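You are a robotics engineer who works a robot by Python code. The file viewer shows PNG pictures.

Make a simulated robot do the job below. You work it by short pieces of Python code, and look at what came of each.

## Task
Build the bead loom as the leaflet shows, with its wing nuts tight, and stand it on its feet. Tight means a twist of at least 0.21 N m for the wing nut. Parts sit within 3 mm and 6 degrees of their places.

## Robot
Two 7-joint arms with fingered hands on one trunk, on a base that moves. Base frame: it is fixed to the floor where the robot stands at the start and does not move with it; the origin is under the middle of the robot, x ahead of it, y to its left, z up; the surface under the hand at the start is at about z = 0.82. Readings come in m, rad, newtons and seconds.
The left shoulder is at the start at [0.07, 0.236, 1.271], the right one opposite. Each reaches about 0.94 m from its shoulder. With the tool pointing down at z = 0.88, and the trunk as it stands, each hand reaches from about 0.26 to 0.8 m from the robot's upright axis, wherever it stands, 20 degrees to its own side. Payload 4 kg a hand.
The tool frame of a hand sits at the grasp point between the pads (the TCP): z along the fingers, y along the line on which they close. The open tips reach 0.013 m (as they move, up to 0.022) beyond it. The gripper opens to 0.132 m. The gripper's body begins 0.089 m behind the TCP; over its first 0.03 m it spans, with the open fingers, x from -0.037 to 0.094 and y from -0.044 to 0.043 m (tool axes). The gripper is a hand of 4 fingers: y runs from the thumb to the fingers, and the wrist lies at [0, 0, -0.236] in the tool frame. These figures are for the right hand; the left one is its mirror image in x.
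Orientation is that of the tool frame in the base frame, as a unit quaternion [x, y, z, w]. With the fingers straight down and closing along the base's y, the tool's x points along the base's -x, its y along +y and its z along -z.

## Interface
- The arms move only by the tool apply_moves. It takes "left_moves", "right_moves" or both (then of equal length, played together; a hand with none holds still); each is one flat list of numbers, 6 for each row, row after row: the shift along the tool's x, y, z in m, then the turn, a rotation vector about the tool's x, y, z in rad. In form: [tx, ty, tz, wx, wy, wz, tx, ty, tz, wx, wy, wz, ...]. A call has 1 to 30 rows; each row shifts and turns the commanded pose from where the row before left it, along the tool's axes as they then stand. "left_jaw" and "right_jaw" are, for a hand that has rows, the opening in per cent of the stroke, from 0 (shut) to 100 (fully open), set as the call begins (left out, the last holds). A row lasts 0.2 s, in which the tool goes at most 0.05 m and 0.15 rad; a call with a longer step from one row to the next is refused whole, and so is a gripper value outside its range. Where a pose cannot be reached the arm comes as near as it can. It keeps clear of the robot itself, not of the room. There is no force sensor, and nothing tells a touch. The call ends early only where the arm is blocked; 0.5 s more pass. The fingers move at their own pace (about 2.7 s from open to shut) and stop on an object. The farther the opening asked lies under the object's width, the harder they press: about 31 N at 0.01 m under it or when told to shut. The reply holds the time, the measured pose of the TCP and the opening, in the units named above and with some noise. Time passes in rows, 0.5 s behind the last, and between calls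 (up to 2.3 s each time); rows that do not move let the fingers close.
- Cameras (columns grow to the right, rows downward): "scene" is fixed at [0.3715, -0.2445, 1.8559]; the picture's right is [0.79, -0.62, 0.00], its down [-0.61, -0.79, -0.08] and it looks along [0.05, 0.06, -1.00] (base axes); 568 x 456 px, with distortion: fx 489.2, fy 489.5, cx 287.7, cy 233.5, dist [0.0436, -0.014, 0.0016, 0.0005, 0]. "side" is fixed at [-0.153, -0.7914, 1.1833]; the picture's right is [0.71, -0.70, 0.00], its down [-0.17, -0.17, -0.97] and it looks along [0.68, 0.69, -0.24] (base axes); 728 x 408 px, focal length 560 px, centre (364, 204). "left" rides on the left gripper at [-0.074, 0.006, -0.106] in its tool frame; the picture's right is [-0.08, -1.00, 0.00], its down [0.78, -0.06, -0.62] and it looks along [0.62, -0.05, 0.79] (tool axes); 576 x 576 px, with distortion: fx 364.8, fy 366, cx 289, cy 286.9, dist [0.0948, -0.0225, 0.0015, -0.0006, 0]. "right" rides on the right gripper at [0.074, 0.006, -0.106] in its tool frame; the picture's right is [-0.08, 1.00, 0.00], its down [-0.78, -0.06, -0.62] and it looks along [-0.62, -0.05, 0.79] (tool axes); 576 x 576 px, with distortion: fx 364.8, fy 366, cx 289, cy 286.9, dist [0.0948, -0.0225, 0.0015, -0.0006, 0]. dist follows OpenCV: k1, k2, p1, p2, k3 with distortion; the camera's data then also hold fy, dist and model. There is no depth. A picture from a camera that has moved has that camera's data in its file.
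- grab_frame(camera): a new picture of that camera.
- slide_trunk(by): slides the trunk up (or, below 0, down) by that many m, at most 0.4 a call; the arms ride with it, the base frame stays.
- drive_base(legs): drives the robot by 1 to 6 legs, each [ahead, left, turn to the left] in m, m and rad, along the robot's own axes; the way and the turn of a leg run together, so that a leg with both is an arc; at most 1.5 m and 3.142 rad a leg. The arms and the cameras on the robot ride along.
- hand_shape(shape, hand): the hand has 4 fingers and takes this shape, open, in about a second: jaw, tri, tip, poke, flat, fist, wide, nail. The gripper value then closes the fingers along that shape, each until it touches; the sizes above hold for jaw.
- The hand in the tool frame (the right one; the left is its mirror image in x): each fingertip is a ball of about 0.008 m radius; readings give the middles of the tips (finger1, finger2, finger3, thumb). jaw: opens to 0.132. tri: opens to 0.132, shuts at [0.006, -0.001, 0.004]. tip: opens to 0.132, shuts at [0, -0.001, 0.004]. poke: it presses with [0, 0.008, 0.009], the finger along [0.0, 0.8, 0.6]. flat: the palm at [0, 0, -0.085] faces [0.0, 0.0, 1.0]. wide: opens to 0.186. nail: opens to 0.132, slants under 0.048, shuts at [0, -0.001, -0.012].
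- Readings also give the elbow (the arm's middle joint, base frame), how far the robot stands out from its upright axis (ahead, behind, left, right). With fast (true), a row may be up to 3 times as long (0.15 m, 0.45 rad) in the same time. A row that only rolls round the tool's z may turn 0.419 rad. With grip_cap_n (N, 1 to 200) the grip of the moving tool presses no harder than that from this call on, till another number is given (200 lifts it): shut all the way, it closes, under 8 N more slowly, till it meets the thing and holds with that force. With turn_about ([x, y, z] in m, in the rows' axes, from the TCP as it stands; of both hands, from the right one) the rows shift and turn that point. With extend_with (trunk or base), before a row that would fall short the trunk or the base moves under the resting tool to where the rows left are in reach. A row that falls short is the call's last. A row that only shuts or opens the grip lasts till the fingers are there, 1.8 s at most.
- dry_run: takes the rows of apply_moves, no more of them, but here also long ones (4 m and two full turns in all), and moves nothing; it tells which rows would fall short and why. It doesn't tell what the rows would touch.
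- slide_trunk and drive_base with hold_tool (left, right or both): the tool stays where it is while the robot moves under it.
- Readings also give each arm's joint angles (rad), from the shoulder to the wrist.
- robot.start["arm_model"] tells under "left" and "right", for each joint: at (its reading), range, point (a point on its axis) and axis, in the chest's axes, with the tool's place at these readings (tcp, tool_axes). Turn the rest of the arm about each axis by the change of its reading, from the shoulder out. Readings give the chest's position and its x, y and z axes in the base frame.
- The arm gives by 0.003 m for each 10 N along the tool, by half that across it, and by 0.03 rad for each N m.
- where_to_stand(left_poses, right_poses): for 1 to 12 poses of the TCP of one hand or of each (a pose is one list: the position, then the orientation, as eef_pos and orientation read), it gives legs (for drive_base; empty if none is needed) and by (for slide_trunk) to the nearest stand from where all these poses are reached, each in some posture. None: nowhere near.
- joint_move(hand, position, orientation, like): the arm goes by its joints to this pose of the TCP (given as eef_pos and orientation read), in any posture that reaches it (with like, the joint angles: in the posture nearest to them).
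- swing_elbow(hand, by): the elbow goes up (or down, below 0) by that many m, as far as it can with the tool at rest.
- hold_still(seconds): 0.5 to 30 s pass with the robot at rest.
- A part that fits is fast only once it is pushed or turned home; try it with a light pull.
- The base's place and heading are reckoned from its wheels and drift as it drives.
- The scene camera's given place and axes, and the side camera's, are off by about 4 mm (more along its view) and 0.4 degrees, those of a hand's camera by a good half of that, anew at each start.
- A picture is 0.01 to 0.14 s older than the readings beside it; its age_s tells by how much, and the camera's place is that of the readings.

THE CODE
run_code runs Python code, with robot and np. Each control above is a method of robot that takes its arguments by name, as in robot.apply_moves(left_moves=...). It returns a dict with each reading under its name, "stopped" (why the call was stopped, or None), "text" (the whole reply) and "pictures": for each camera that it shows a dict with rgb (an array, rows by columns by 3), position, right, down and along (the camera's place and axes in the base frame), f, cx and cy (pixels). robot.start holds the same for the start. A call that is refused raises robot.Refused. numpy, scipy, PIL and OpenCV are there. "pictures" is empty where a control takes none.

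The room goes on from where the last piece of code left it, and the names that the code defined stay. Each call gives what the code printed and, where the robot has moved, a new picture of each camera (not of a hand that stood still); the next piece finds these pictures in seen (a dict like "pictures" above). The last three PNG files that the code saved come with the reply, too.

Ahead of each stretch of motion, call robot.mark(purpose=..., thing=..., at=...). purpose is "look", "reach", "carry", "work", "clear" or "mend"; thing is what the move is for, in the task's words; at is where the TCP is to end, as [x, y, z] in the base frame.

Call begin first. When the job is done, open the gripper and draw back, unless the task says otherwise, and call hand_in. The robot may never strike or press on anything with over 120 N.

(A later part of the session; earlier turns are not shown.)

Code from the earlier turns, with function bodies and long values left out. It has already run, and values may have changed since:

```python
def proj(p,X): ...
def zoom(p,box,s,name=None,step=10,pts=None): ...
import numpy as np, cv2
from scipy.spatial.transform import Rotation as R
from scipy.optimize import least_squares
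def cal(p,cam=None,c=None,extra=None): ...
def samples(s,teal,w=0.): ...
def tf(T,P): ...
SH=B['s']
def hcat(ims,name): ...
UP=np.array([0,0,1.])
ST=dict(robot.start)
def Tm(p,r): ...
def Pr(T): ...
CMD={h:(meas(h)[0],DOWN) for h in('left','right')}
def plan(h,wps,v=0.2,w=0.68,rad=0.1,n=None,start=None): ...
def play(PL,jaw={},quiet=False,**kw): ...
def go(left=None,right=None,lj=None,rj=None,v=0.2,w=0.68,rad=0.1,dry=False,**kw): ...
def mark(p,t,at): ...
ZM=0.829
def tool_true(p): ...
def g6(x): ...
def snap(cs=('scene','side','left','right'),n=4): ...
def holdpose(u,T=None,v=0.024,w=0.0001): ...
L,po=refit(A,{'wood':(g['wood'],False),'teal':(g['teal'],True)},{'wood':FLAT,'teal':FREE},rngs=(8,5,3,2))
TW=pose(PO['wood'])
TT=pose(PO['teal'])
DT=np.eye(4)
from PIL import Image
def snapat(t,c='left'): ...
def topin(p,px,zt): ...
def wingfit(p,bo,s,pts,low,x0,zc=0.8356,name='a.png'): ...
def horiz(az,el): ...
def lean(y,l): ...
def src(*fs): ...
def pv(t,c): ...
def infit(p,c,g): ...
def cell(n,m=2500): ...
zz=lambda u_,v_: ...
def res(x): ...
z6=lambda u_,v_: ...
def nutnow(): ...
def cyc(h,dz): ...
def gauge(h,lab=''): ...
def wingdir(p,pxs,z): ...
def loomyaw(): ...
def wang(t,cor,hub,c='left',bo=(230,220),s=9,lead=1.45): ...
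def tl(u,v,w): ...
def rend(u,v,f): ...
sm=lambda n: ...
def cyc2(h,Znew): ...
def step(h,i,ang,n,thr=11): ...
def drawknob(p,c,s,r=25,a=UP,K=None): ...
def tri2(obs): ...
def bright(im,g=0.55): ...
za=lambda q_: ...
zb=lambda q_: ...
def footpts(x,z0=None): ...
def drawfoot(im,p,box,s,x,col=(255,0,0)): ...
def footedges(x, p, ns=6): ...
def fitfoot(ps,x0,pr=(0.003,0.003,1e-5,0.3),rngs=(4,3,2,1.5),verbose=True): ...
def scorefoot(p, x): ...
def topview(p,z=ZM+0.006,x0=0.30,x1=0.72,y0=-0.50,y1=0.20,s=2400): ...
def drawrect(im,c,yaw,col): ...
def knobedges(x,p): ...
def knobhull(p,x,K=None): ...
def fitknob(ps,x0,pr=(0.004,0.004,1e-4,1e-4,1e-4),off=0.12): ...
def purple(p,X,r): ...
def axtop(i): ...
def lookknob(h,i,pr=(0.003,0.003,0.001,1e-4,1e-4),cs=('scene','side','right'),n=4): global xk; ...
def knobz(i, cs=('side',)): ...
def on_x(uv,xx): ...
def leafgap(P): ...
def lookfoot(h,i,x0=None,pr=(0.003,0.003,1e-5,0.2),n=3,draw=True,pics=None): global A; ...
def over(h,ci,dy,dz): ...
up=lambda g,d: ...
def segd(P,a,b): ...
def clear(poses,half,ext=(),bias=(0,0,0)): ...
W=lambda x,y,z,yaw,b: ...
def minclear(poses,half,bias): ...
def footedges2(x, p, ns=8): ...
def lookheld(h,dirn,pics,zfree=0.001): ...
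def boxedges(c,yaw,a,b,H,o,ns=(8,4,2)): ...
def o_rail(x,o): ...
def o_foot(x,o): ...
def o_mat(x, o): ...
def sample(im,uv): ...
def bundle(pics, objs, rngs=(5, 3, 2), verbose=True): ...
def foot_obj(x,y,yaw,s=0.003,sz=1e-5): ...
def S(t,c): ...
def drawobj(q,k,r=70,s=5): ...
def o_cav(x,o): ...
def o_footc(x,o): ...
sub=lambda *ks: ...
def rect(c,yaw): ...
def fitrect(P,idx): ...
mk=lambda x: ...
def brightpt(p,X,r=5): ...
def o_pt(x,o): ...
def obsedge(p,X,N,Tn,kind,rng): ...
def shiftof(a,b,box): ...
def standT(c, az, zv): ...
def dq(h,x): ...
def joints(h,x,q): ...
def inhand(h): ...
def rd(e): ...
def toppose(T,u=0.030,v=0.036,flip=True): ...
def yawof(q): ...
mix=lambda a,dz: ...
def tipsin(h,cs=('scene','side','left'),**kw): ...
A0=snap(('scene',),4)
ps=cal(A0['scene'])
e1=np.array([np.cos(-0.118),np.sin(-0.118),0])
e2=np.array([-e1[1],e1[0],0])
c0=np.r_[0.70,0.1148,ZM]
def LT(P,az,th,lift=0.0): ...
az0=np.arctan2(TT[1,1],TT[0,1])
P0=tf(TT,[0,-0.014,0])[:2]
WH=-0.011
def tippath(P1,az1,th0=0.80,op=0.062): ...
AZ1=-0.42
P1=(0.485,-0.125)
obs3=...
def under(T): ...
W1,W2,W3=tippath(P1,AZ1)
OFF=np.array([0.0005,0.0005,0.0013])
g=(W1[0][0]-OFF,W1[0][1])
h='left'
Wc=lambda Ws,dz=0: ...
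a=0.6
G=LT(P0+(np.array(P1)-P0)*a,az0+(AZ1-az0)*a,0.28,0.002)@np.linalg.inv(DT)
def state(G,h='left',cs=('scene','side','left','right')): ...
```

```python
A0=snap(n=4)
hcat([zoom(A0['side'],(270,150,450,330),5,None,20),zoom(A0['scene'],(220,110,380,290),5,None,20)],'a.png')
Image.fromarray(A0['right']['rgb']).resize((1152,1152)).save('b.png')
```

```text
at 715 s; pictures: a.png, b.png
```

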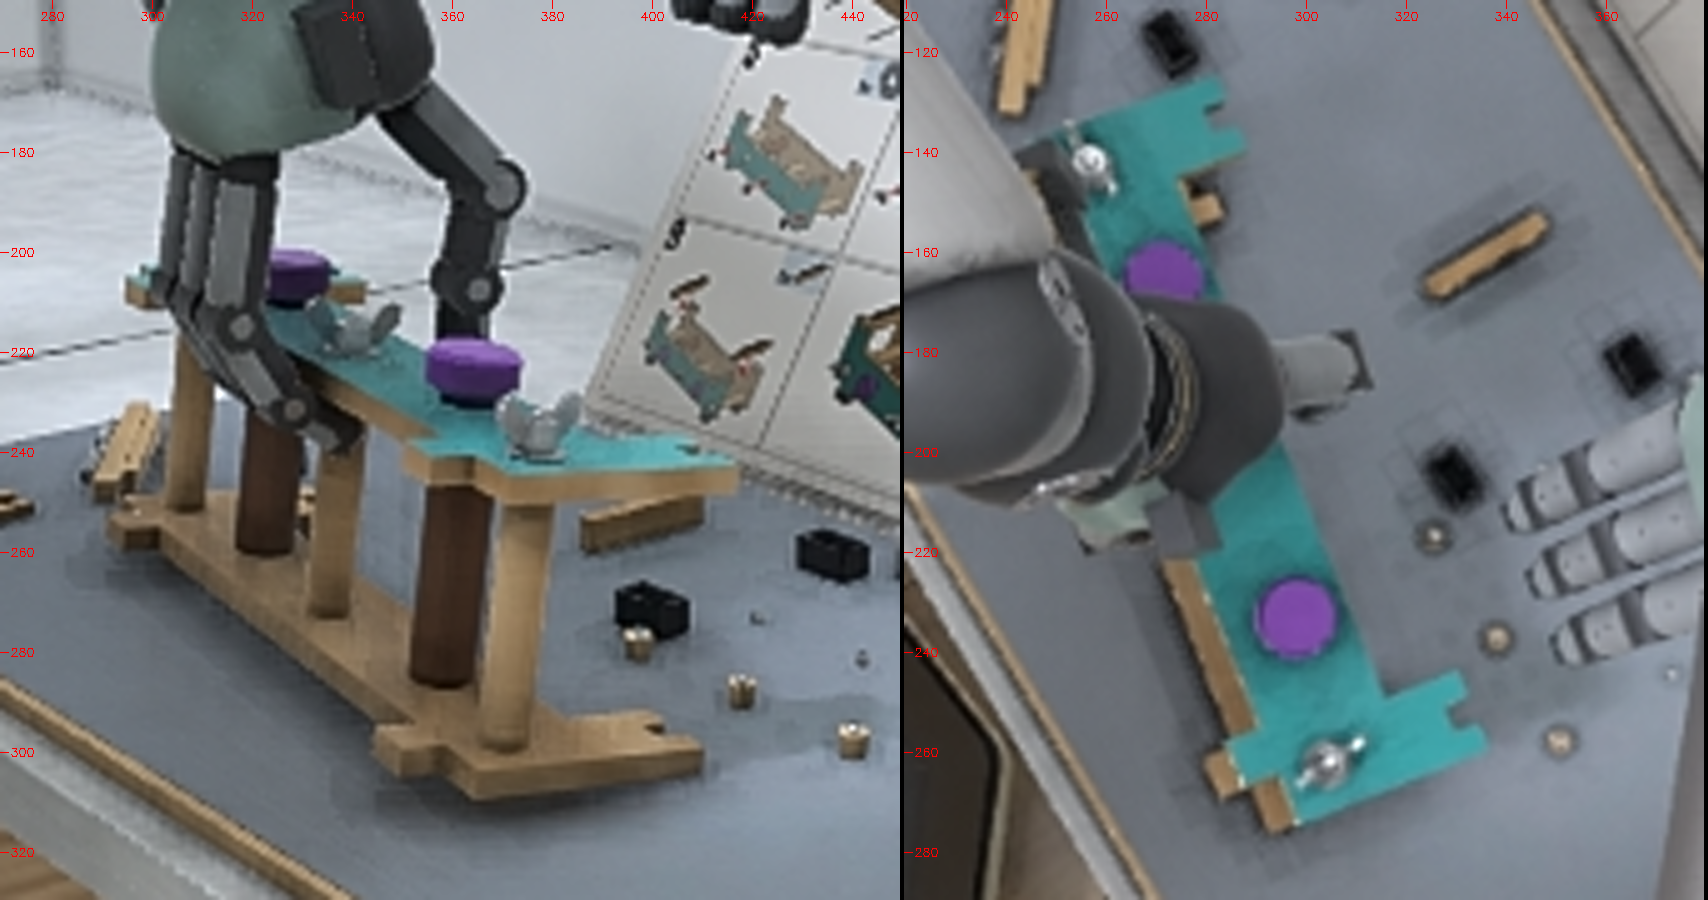

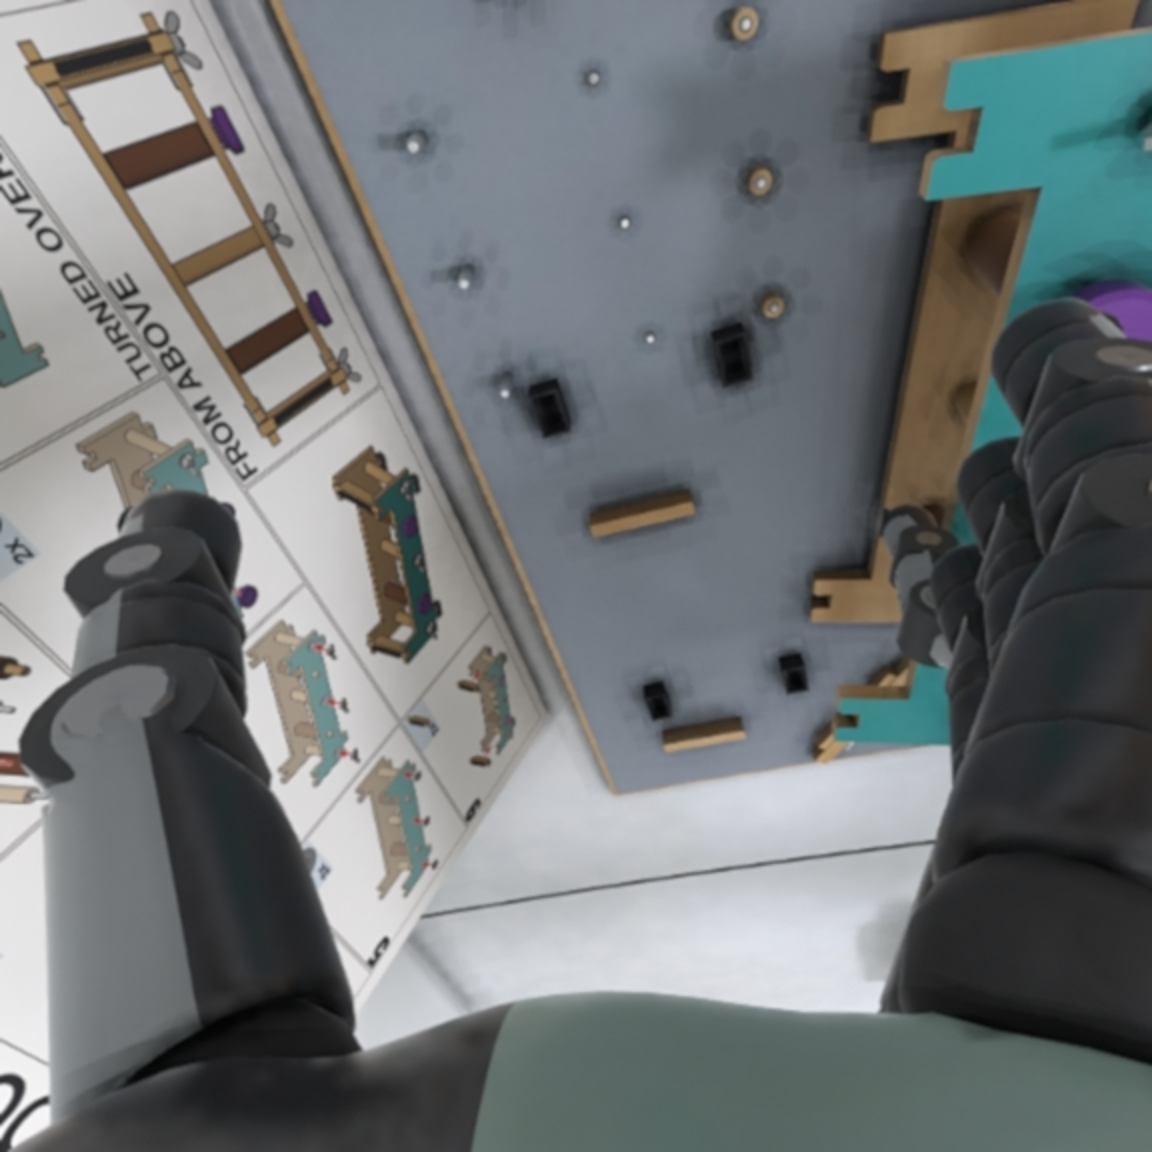

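```python
def LT2(P,az,th):
    # leaning on the post tips; P = where the line of the wooden post tips lies
    vh=np.array([np.cos(az),np.sin(az),0]); u=np.array([np.sin(az),-np.cos(az),0]); v=vh*np.cos(th)+UP*np.sin(th); w=np.cross(u,v)
    T=np.eye(4); T[:3,0]=u; T[:3,1]=v; T[:3,2]=w; T[:3,3]=np.r_[P,ZM]-v*0.078+w*0.0978; return T
ps=cal(A0['scene']); pd=cal(A0['side'])
obs=[(ps,[0.14,0.078,0],(336.3,258.3)),(ps,[-0.14,0.078,0],(281.8,124.5)),(ps,[0.14,0,0],(297.8,274.3)),(pd,[0.14,0.078,-0.0978],(410,304)),(pd,[0.14,0,-0.0978],(364,309.5)),(pd,[0.14,0.078,0],(417,241.5))]
s=least_squares(lambda x:np.concatenate([np.ravel(proj(p,tf(LT2(x[:2],x[2],x[3]),np.array([X]))))-uv for p,X,uv in obs]),[0.5,-0.15,-0.3,-0.1],x_scale=0.01); print(s.x,s.fun.round(1))
def state(G,h='left',cs=('scene','side','left','right'),sig=[0.003,0.003,0.003,0.03,0.02,0.02],rngs=(6,4,2.5,2)):
    tipsin(h,cs=cs,guess=G@np.linalg.inv(DT),sig=sig,rngs=rngs)
    print('theta %.3f az %.3f'%(np.arctan2(TT[2,1],TT[2,2]),np.arctan2(TT[0,0],-TT[1,0])),'tab heights',[float(round((tf(TT,[u,-0.014,w])[2]-ZM)*1000,1)) for w in(-0.0978,0) for u in(-0.11,0.11)],'posts',[float(round((tf(TT,[u,0.078,-0.0978])[2]-ZM)*1000,1)) for u in(-0.12,0.12)],'pivot',tf(TT,[0,-0.014,-0.0978])[:2].round(4))
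state(LT2(s.x[:2],s.x[2],s.x[3]))
print('post line then',P0+0.092*np.array([np.cos(az0),np.sin(az0)]),'now',tf(TT,[0,0.078,-0.0978])[:2])
```

```text
[ 0.4897 -0.1456 -0.2839 -0.1072] [-0.1  0.5 -0.2 -0.6  0.4 -0.3 -0.4  0.3  0.4  0.1 -0.1  0.4]
tips in loom [[-33.8, 12.2, -21.4], [-10.6, 10.9, -20.7], [11.4, 11.0, -20.6], [-8.7, 64.3, 3.0]] loom [ 0.4149 -0.1248  0.8468] u [-0.289 -0.957  0.001] w [ 0.113 -0.033  0.993] open 0.04
theta -0.118 az -0.293 tab heights [10.4, 10.6, 107.5, 107.8] posts [-0.4, -0.2] pivot [ 0.4006 -0.1204]
post line then [ 0.4833 -0.1457] now [ 0.4881 -0.1468]
at 718 s; pictures: none, as the robot has not moved
```

```python
GS=[7,12,20,41.5,62,100,132]
FJ=np.array([[[11,5],[29.3,-9.3],[42,-41]],[[13.5,5],[31,-10.5],[43,-42]],[[17.5,5],[34,-12],[45.2,-43.5]],[[28.3,5],[42.3,-12.9],[50.1,-45]],[[38.5,5],[50,-15],[54.5,-47]],[[57.5,5],[64,-17],[62,-50]],[[74,5],[75,-18],[68,-50]]],float)
TJ=np.array([[[-13,4],[-22,-15.5],[-44.5,-41]],[[-15.5,4],[-23.7,-16],[-45.5,-42]],[[-19.5,4],[-27.3,-16.3],[-47.5,-42.9]],[[-30,4],[-36.7,-15.8],[-52.9,-45.7]],[[-40.5,4],[-45,-17],[-57.5,-48]],[[-59.5,4],[-61,-17],[-66,-51]],[[-75.5,4],[-74,-17],[-72,-51]]],float)
def chain(J,g,base): return np.vstack([np.array([[np.interp(g,GS,J[:,i,j]) for j in(0,1)] for i in range(3)]),base])
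FRAD=[7.5,8.8,10,10.5]; TRAD=[9.5,10,11.5,12]
def circles(J,g,base,rad):
    C=chain(J,g,base); return np.array([np.r_[C[i]+(C[i+1]-C[i])*t,rad[i]+(rad[i+1]-rad[i])*t] for i in range(3) for t in np.linspace(0,1,12)])
def inloom(pose,T,C,x=0.0):
    X=pose[0]+pose[1].apply(np.c_[np.full(len(C),x),C[:,:2]*0.001]); return tf(np.linalg.inv(T),X)*1000
def dbox(Pq,lo_,hi_): return np.linalg.norm(np.maximum(np.maximum(np.array(lo_)-Pq,Pq-np.array(hi_)),0),axis=1)
def gaps(pose,T,g):
    F=circles(FJ,g,[30,-88],FRAD); H=circles(TJ,g,[-30,-88],TRAD); f=inloom(pose,T,F); t=inloom(pose,T,H)
    sp=lambda Q,r:(np.hypot(Q[:,0],Q[:,1]-18)-8-r)[Q[:,2]<-9].min() if (Q[:,2]<-9).any() else 99
    wing=np.array([[-5,2,17],[-4,5,19.]])
    return dict(fe=(dbox(f[:,1:],[0,-9],[48,0])-F[:,2]).min(),te=(dbox(t[:,1:],[0,-9],[48,0])-H[:,2]).min(),fs=sp(f,F[:,2]),ts=sp(t,H[:,2]),wg=min((np.linalg.norm(f-w_,axis=1)-F[:,2]-1.5).min() for w_ in wing))
def cage(T,g,phi,bv,bw,u=-0.0115):
    # tool pose with the middle finger's ball at (u,bv,bw) of the loom, lagging the loom's tilt by phi
    q=holdpose(0,T)[1]*R.from_rotvec([-phi,0,0]); return (tf(T,[u,bv,bw])-q.apply([0,g/2000+0.0075,0.005]),q)
fm=lambda d:{k:round(float(v),1) for k,v in d.items()}
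T=tool_true(L['left']); print('now',fm(gaps(Pr(T),TT,40)))
Tf=LT((0.3965,-0.119),-0.293,0); print('tool z',cage(Tf,13,0.21,0.0076,-0.035)[1].apply([0,0,1]).round(2))
for g,phi,bv,bw in((40,0.21,0.001,-0.033),(13,0.21,0.0076,-0.035),(13,0.21,0.006,-0.035),(10,0.21,0.0076,-0.038),(13,0.1,0.0076,-0.035),(13,0.0,0.0076,-0.042),(16,0.12,0.007,-0.032)):
    print(g,phi,bv,bw,fm(gaps(cage(Tf,g,phi,bv,bw),Tf,g)))
```

```text
now {'fe': -4.3, 'te': 6.6, 'fs': -3.0, 'ts': 99.0, 'wg': 14.0}
tool z [-0.2   0.06 -0.98]
40 0.21 0.001 -0.033 {'fe': 0.4, 'te': 15.8, 'fs': 5.1, 'ts': 22.9, 'wg': 2.1}
13 0.21 0.0076 -0.035 {'fe': -1.9, 'te': 1.1, 'fs': 0.0, 'ts': 4.8, 'wg': 2.0}
13 0.21 0.006 -0.035 {'fe': -0.3, 'te': -0.1, 'fs': 1.1, 'ts': 3.5, 'wg': 3.2}
10 0.21 0.0076 -0.038 {'fe': -0.8, 'te': 1.5, 'fs': 0.0, 'ts': 2.4, 'wg': 1.3}
13 0.1 0.0076 -0.035 {'fe': 1.1, 'te': -4.2, 'fs': 0.0, 'ts': 5.2, 'wg': 6.3}
13 0.0 0.0076 -0.042 {'fe': 6.0, 'te': -4.4, 'fs': 0.0, 'ts': 5.2, 'wg': 8.8}
16 0.12 0.007 -0.032 {'fe': -0.1, 'te': -3.6, 'fs': 0.4, 'ts': 7.2, 'wg': 6.6}
at 718 s; pictures: none, as the robot has not moved
```

```python
h='left'; PP_=tf(TT,[0,0.078,-0.0978])[:2]; azn=np.arctan2(TT[0,0],-TT[1,0]); OFF=tool_true(L[h])[:3,3]-CMD[h][0]; print(OFF)
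ws=[]
for a,th,bv,bw in((0.2,-0.085,0.010,-0.023),(0.4,-0.04,0.009,-0.026),(0.6,-0.005,0.008,-0.029),(0.8,0,0.0055,-0.032),(1,0,0.003,-0.033)):
    Tn=LT2(PP_,azn,th); ps_=cage(Tn,40,-0.40+0.57*a,bv,bw); print(fm(gaps(ps_,Tn,40))); ws.append((ps_[0]-OFF,ps_[1]))
Tf=LT2(PP_,azn,0); ws=plan(h,ws,v=0.06,w=0.45,rad=0.005); print(len(ws),dq(h,ws))
mark('mend','loom',ws[-1][0].tolist())
play({h:ws})
state(Tf); print(fm(gaps(Pr(tool_true(L[h])),TT,40)))
```

```text
[0.0007 0.0006 0.0015]
{'fe': -2.7, 'te': 6.7, 'fs': -1.5, 'ts': 99.0, 'wg': 12.8}
{'fe': -1.8, 'te': 7.9, 'fs': -0.9, 'ts': 30.7, 'wg': 10.4}
{'fe': -1.3, 'te': 10.5, 'fs': -0.2, 'ts': 30.5, 'wg': 7.5}
{'fe': -0.5, 'te': 12.7, 'fs': 1.5, 'ts': 28.2, 'wg': 4.9}
{'fe': -0.6, 'te': 15.5, 'fs': 3.4, 'ts': 25.2, 'wg': 2.1}
6 every row is in reach
t 722.4 rows 6
left pos [ 0.4455 -0.12    0.8927] err mm [-0.1  2.9  0.1] rot err mrad [-2.3 -0.8 -0.5] open 0.0399 j [ 1.73 -0.26 -2.03  1.3  -1.17  0.44 -0.3 ]
tips in loom [[-33.6, 2.8, -32.3], [-10.2, 1.9, -33.0], [11.8, 3.1, -33.4], [-11.3, 59.7, -42.0]] loom [ 0.413  -0.124   0.8379] u [-0.296 -0.955  0.001] w [-0.001  0.001  1.   ] open 0.0399
theta 0.001 az -0.301 tab heights [-0.2, -0.0, 97.6, 97.8] posts [-0.1, 0.1] pivot [ 0.3996 -0.1198]
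{'fe': -0.7, 'te': 15.6, 'fs': 2.8, 'ts': 25.2, 'wg': 1.6}
at 722 s; pictures: scene, left, side
```

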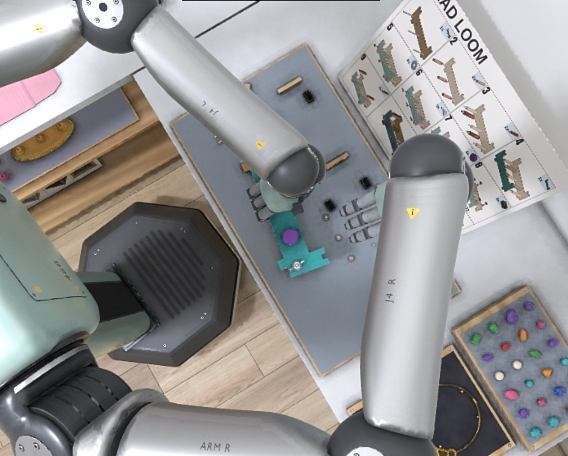

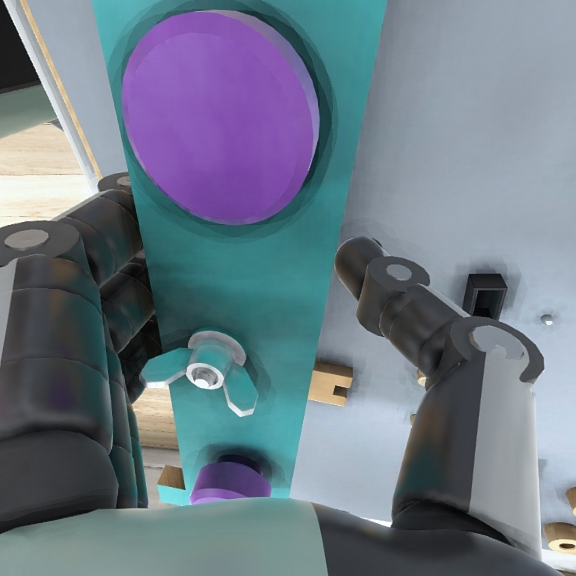

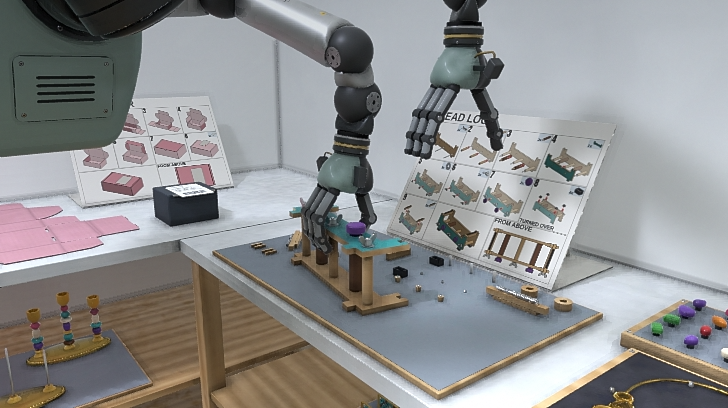

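```python
OFF=tool_true(L[h])[:3,3]-CMD[h][0]; print(OFF)
c=cage(TT,12,0.17,0.0068,-0.0345,u=-0.011); g=(c[0]-OFF,c[1]); print(fm(gaps(c,TT,12)),(g[0]-CMD[h][0]).round(4))
mark('mend','loom',g[0].tolist())
play({h:[g,g,g,g]},{h:0.012},grip_cap_n=12)
state(TT); print(fm(gaps(Pr(tool_true(L[h])),TT,ST['left_opening']*1000)),ST['left_fingertips'])
```

```text
[0.0002 0.0002 0.0014]
{'fe': 0.1, 'te': -2.5, 'fs': 0.2, 'ts': 3.2, 'wg': 4.3} [-0.0096  0.0031  0.0009]
t 723.6 rows 4
left pos [ 0.4372 -0.1179  0.893 ] err mm [ 1.2  1.8 -0.5] rot err mrad [-0.1  1.4  0.1] open 0.0149 j [ 1.73 -0.24 -2.02  1.34 -1.18  0.42 -0.28]
tips in loom [[-35.6, 6.2, -34.8], [-11.5, 4.5, -33.7], [11.3, 5.6, -34.2], [-11.5, 37.0, -37.7]] loom [ 0.413  -0.1239  0.8379] u [-0.297 -0.955  0.001] w [0.    0.001 1.   ] open 0.0149
theta 0.000 az -0.301 tab heights [-0.2, 0.0, 97.6, 97.8] posts [-0.2, 0.1] pivot [ 0.3996 -0.1198]
{'fe': 0.2, 'te': -1.0, 'fs': 1.4, 'ts': 5.5, 'wg': 4.8} [[-0.0236, 0.0148, 0.0053], [0.0005, 0.0166, 0.0045], [0.0233, 0.0154, 0.0048], [0.0004, -0.0161, 0.0029]]
at 724 s; pictures: scene, left, side
```

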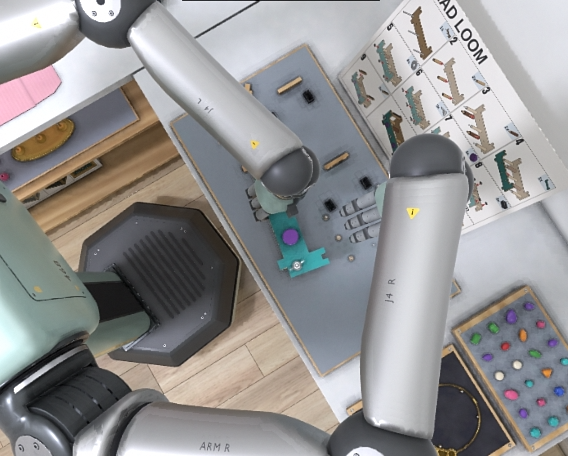

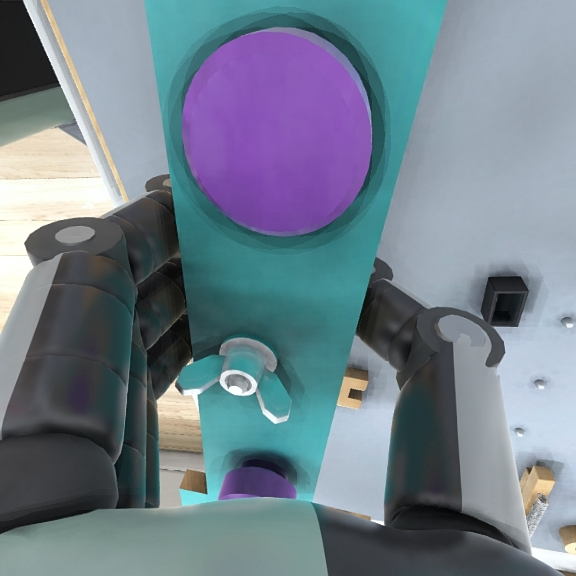

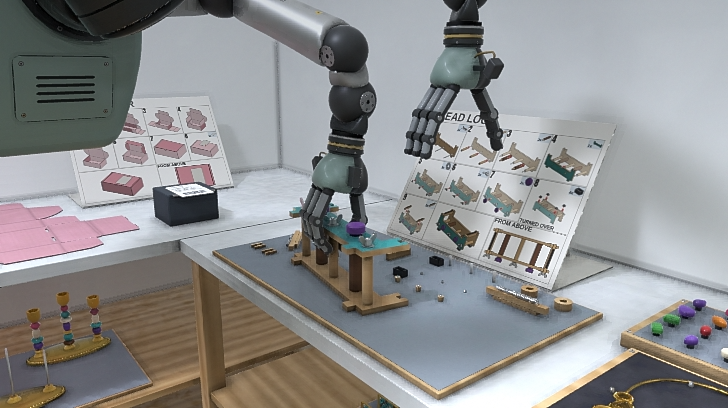

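```python
az0=np.arctan2(TT[0,0],-TT[1,0]); P0=tf(TT,[0,-0.014,-0.0978])[:2]
def Tpath(th,a,lift=0.0): return LT(P0+(np.array(P1)-P0)*a,az0+(AZ1-az0)*a,th,lift)
REL=np.linalg.inv(Tpath(0,0))@Tm(CMD[h][0]+OFF,CMD[h][1])
def hp_(th,a,lift=0.0):
    p,q=Pr(Tpath(th,a,lift)@REL); return (p-OFF,q)
wa=[hp_(0.07,0),hp_(0.14,0.03),hp_(0.22,0.1),hp_(0.30,0.22)]; wb=[hp_(0.39,0.42),hp_(0.48,0.63),hp_(0.57,0.83),hp_(0.66,0.96),hp_(0.76,1),hp_(0.87,1)]
print(dq(h,wa+wb),[under(Tpath(th,a)) for th,a in((0.3,0.22),(0.48,0.63),(0.57,0.83),(0.66,0.96))])
mark('carry','loom',wb[-1][0].tolist())
play({h:wa})
state(Tpath(0.27,0.22),sig=[0.004,0.005,0.004,0.08,0.02,0.03],rngs=(9,6,4,2.5,2)); print(fm(gaps(Pr(tool_true(L[h])),TT,ST['left_opening']*1000)))
im=zoom(L['side'],(270,150,450,330),5,None,20,pts=np.vstack([tf(TW,samples(SH,False)[0]),tf(TT,samples(SH,True)[0])])); Image.fromarray(im).save('a.png')
```

```text
every row is in reach [(np.float64(32.9), 7), (np.float64(24.1), 7), (np.float64(18.9), 7), (np.float64(18.3), 7)]
t 724.9 rows 4
left pos [ 0.4355 -0.1121  0.9017] err mm [0.7 3.  0.8] rot err mrad [0.5 4.6 1. ] open 0.0123 j [ 1.79 -0.14 -1.99  1.7  -1.08  0.04 -0.06]
tips in loom [[-31.2, 7.8, -34.2], [-8.0, 8.4, -34.6], [15.4, 8.4, -34.8], [-8.0, 39.3, -34.8]] loom [ 0.4198 -0.1195  0.8395] u [-0.338 -0.941 -0.001] w [-0.168  0.059  0.984] open 0.0123
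theta 0.179 az -0.344 tab heights [-0.7, -0.9, 95.6, 95.3] posts [15.7, 15.4] pivot [ 0.4083 -0.1154]
{'fe': 0.7, 'te': -6.3, 'fs': -3.3, 'ts': 4.6, 'wg': 6.7}
at 725 s; pictures: scene, left, side, a.png
```

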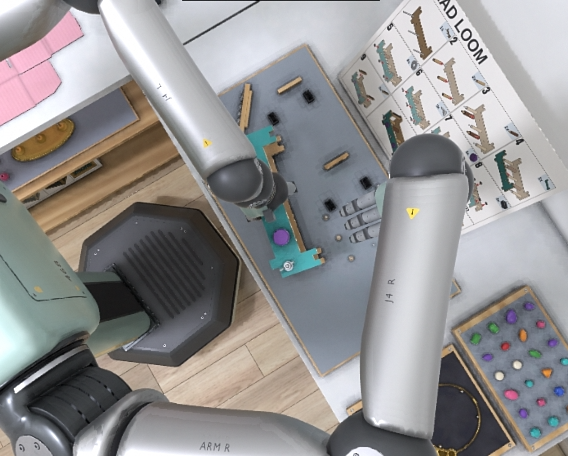

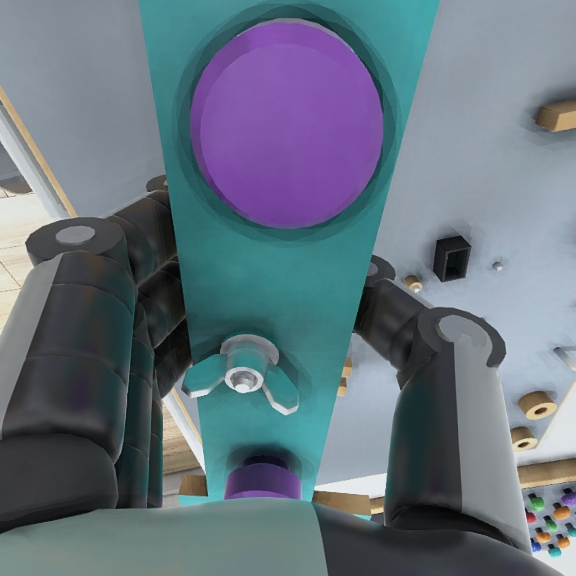

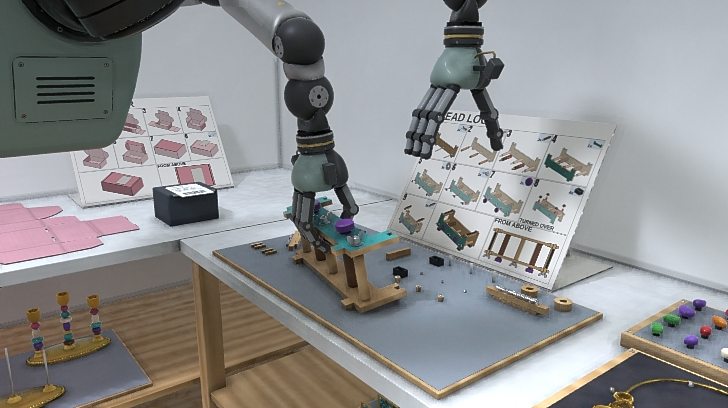

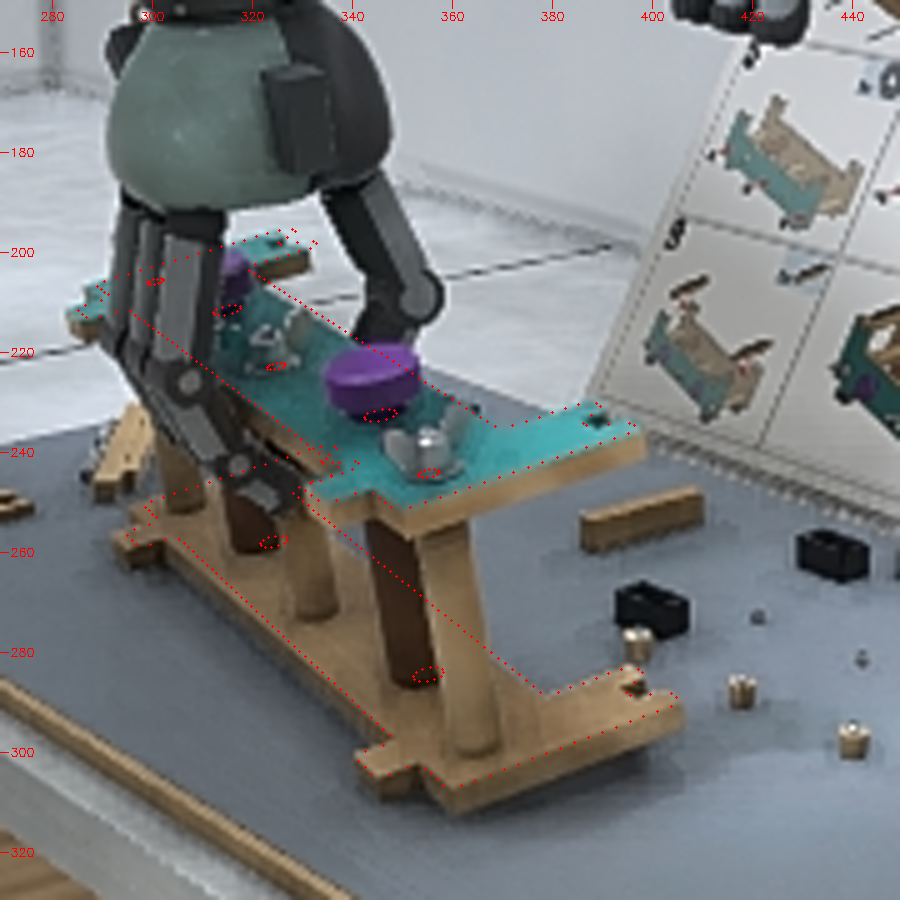

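```python
def handfit(obs,G,sig=(0.01,0.01,0.005,0.1,0.03,0.1)):
    f=lambda x:G@Tm(x[:3],R.from_rotvec(x[3:])); s=least_squares(lambda x:np.r_[np.concatenate([np.ravel(proj(p,tf(f(x),np.array([X]))))-uv for p,X,uv in obs]),x/np.array(sig)],np.zeros(6),x_scale=0.01); print('corner fit',s.fun[:-6].round(1)); return f(s.x)
G=LT((0.404,-0.118),-0.315,0.225)
state(G,sig=[0.004,0.005,0.004,0.08,0.02,0.03],rngs=(9,7,5,4,2.5,2)); print(fm(gaps(Pr(tool_true(L[h])),TT,ST['left_opening']*1000)))
def overlay(c,box,s): return zoom(L[c],box,s,None,20,pts=np.vstack([tf(TW,samples(SH,False)[0]),tf(TT,samples(SH,True)[0])]))
hcat([overlay('side',(270,170,430,330),5),overlay('scene',(220,110,360,290),4)],'a.png')
```

```text
tips in loom [[-34.0, 11.1, -35.8], [-10.8, 11.1, -36.1], [12.6, 10.5, -36.3], [-10.0, 42.0, -35.9]] loom [ 0.4165 -0.1195  0.8398] u [-0.314 -0.949  0.001] w [-0.158  0.053  0.986] open 0.0123
theta 0.167 az -0.319 tab heights [-0.5, -0.3, 96.0, 96.2] posts [14.8, 15.0] pivot [ 0.4048 -0.1157]
{'fe': -1.1, 'te': -4.1, 'fs': -2.8, 'ts': 7.9, 'wg': 5.3}
at 725 s; pictures: a.png
```

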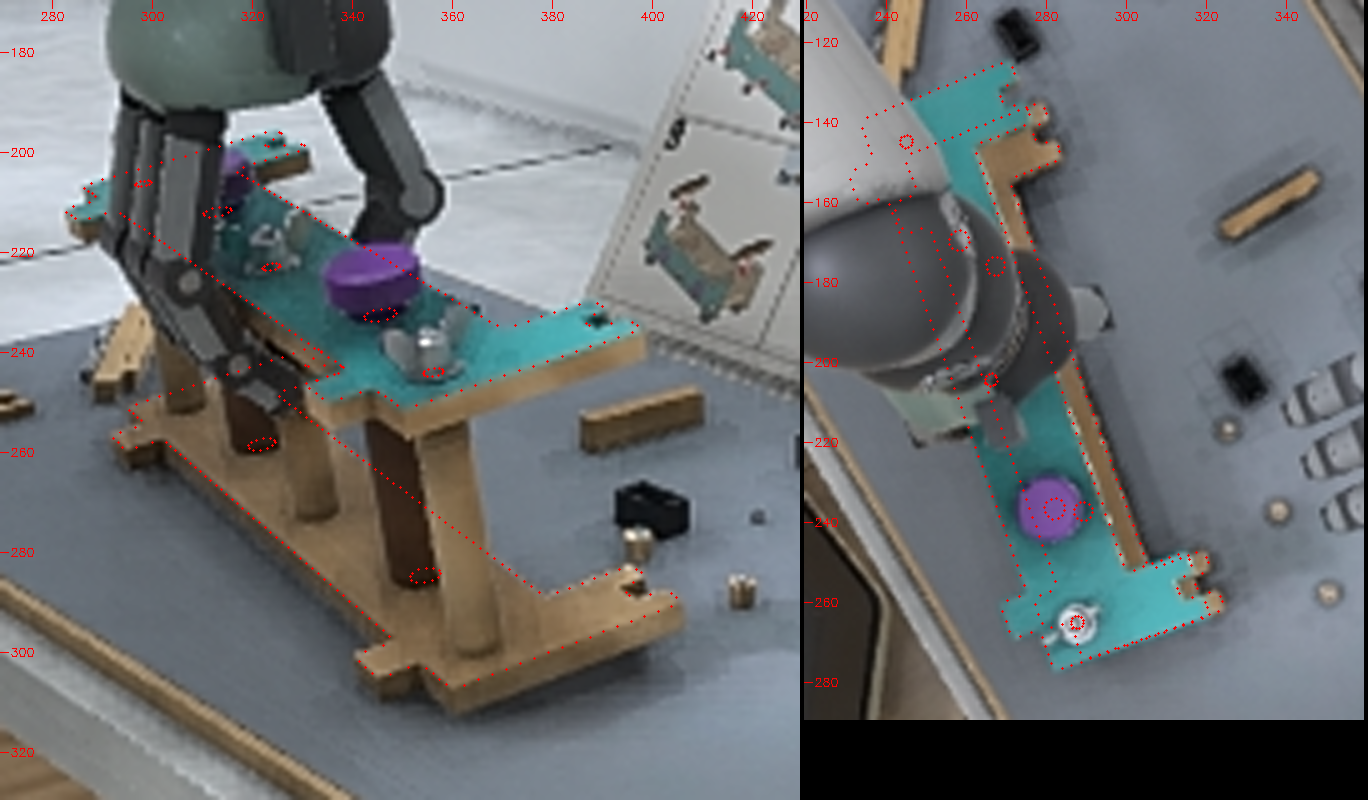

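```python
P1=(0.494,-0.137)
sq=((0.39,0.36),(0.47,0.52),(0.55,0.68),(0.63,0.83),(0.71,0.94),(0.80,1),(0.90,1))
wb=[hp_(th,a) for th,a in sq]; print(dq(h,wb),[under(Tpath(th-0.15,a-0.08))[0] for th,a in sq],[under(Tpath(th,a))[0] for th,a in sq],np.round(wb[0][0]-CMD[h][0],4))
mark('carry','loom',wb[-1][0].tolist())
play({h:wb})
state(Tpath(0.88,0.93),sig=[0.004,0.005,0.004,0.08,0.02,0.03],rngs=(10,8,6,4,2.5,2)); print(fm(gaps(Pr(tool_true(L[h])),TT,ST['left_opening']*1000)))
hcat([overlay('side',(270,170,450,330),5),overlay('scene',(220,110,360,290),4)],'a.png')
```

```text
every row is in reach [np.float64(33.1), np.float64(29.5), np.float64(20.2), np.float64(17.1), np.float64(16.6), np.float64(17.8), np.float64(22.0)] [np.float64(33.4), np.float64(29.7), np.float64(24.4), np.float64(21.6), np.float64(19.2), np.float64(19.1), np.float64(22.5)] [ 0.009  -0.0031  0.0009]
t 727.1 rows 7
left pos [ 0.4718 -0.1167  0.903 ] err mm [ 0.9 -1.8  7.1] rot err mrad [-25.7   1.   12.3] open 0.0164 j [ 1.76 -0.13 -2.14  1.98 -0.98 -0.78  0.08]
tips in loom [[-34.2, 15.5, -32.4], [-10.2, 16.1, -30.8], [11.4, 15.2, -29.9], [-11.2, 53.6, -30.4]] loom [ 0.4864 -0.1369  0.8354] u [-0.371 -0.929  0.005] w [-0.619  0.252  0.744] open 0.0164
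theta 0.732 az -0.380 tab heights [-10.2, -9.0, 62.5, 63.7] posts [51.2, 52.5] pivot [ 0.4822 -0.1353]
{'fe': -3.7, 'te': -3.2, 'fs': -3.5, 'ts': 13.8, 'wg': 6.6}
at 727 s; pictures: scene, left, side, a.png
```

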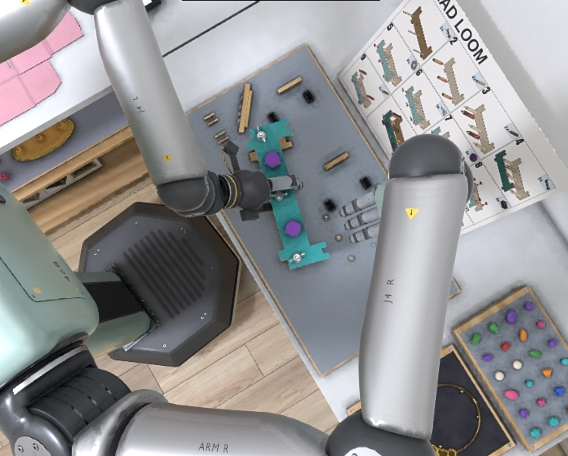

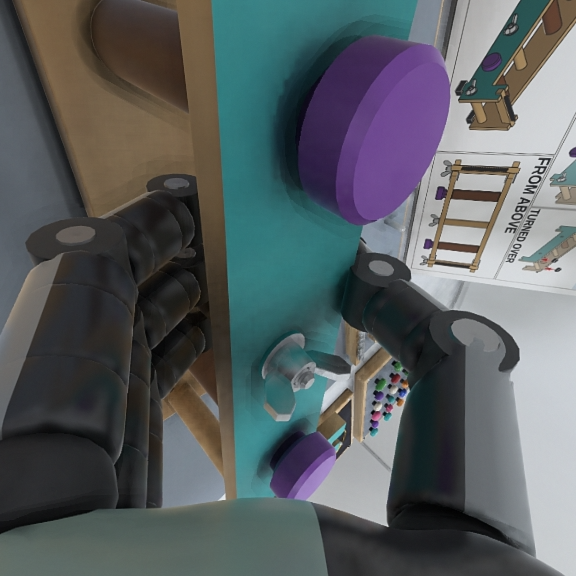

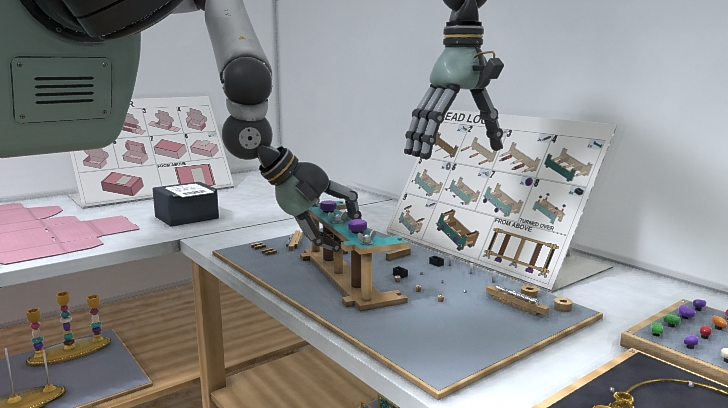

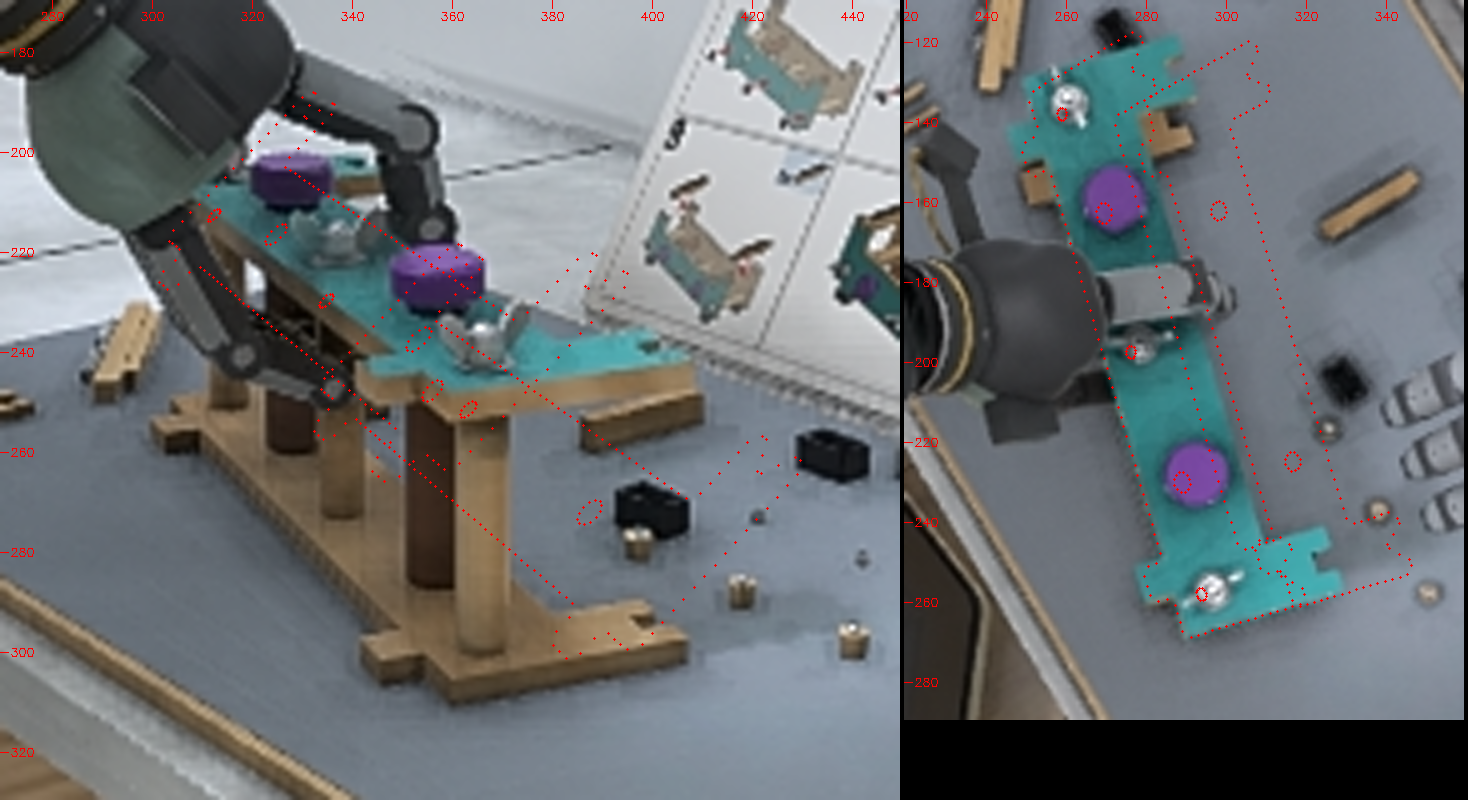

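```python
A0=snap(n=3); ps=cal(A0['scene']); pd=cal(A0['side'])
obs=[(ps,[0.14,0.078,0],(329,256)),(ps,[-0.14,0.078,0],(287.5,118.5)),(ps,[0.14,0,0],(290,268.5)),(pd,[0.14,0.078,-0.0978],(407,301)),(pd,[0.14,0,-0.0978],(360,310)),(pd,[0.14,0.078,0],(408,242))]
G=handfit(obs,LT((0.41,-0.11),-0.36,0.0),sig=(0.02,0.02,0.002,0.03,0.01,0.1))
state(G); print(fm(gaps(Pr(tool_true(L[h])),TT,ST['left_opening']*1000)),ST['left_fingertips'])
T=tool_true(L[h]); g_=ST['left_opening']*1000
print('finger',inloom(Pr(T),TT,chain(FJ,g_,[30,-88])).round(0).tolist(),'thumb',inloom(Pr(T),TT,chain(TJ,g_,[-30,-88])).round(0).tolist())
hcat([overlay('side',(270,170,450,330),5),bright(zoom(L['left'],(60,150,300,500),2,None,20)) if False else zoom(L['left'],(60,150,330,500),3,None,20)],'a.png')
```

```text
corner fit [ 0.6  0.6 -0.2 -0.9  0.  -0.  -0.   1.  -0.2  0.7  0.  -1.3]
tips in loom [[-33.8, 31.8, -37.3], [-9.8, 31.1, -35.6], [11.8, 29.8, -35.5], [-10.8, 58.8, -10.3]] loom [ 0.4316 -0.1143  0.8376] u [-0.368 -0.93   0.002] w [-0.001  0.002  1.   ] open 0.0164
theta 0.002 az -0.376 tab heights [-0.6, -0.2, 97.2, 97.6] posts [-0.4, -0.0] pivot [ 0.4186 -0.1092]
{'fe': 12.2, 'te': -9.1, 'fs': -4.8, 'ts': 18.3, 'wg': 28.5} [[-0.023, 0.0143, 0.0056], [0.0011, 0.0135, 0.0048], [0.0227, 0.0142, 0.0047], [-0.0002, -0.024, 0.0047]]
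finger [[-11.0, 30.0, -37.0], [-12.0, 6.0, -37.0], [-13.0, -24.0, -21.0], [-15.0, -43.0, 22.0]] thumb [[-11.0, 54.0, -14.0], [-11.0, 46.0, 6.0], [-12.0, 44.0, 40.0], [-14.0, 1.0, 62.0]]
at 727 s; pictures: a.png
```

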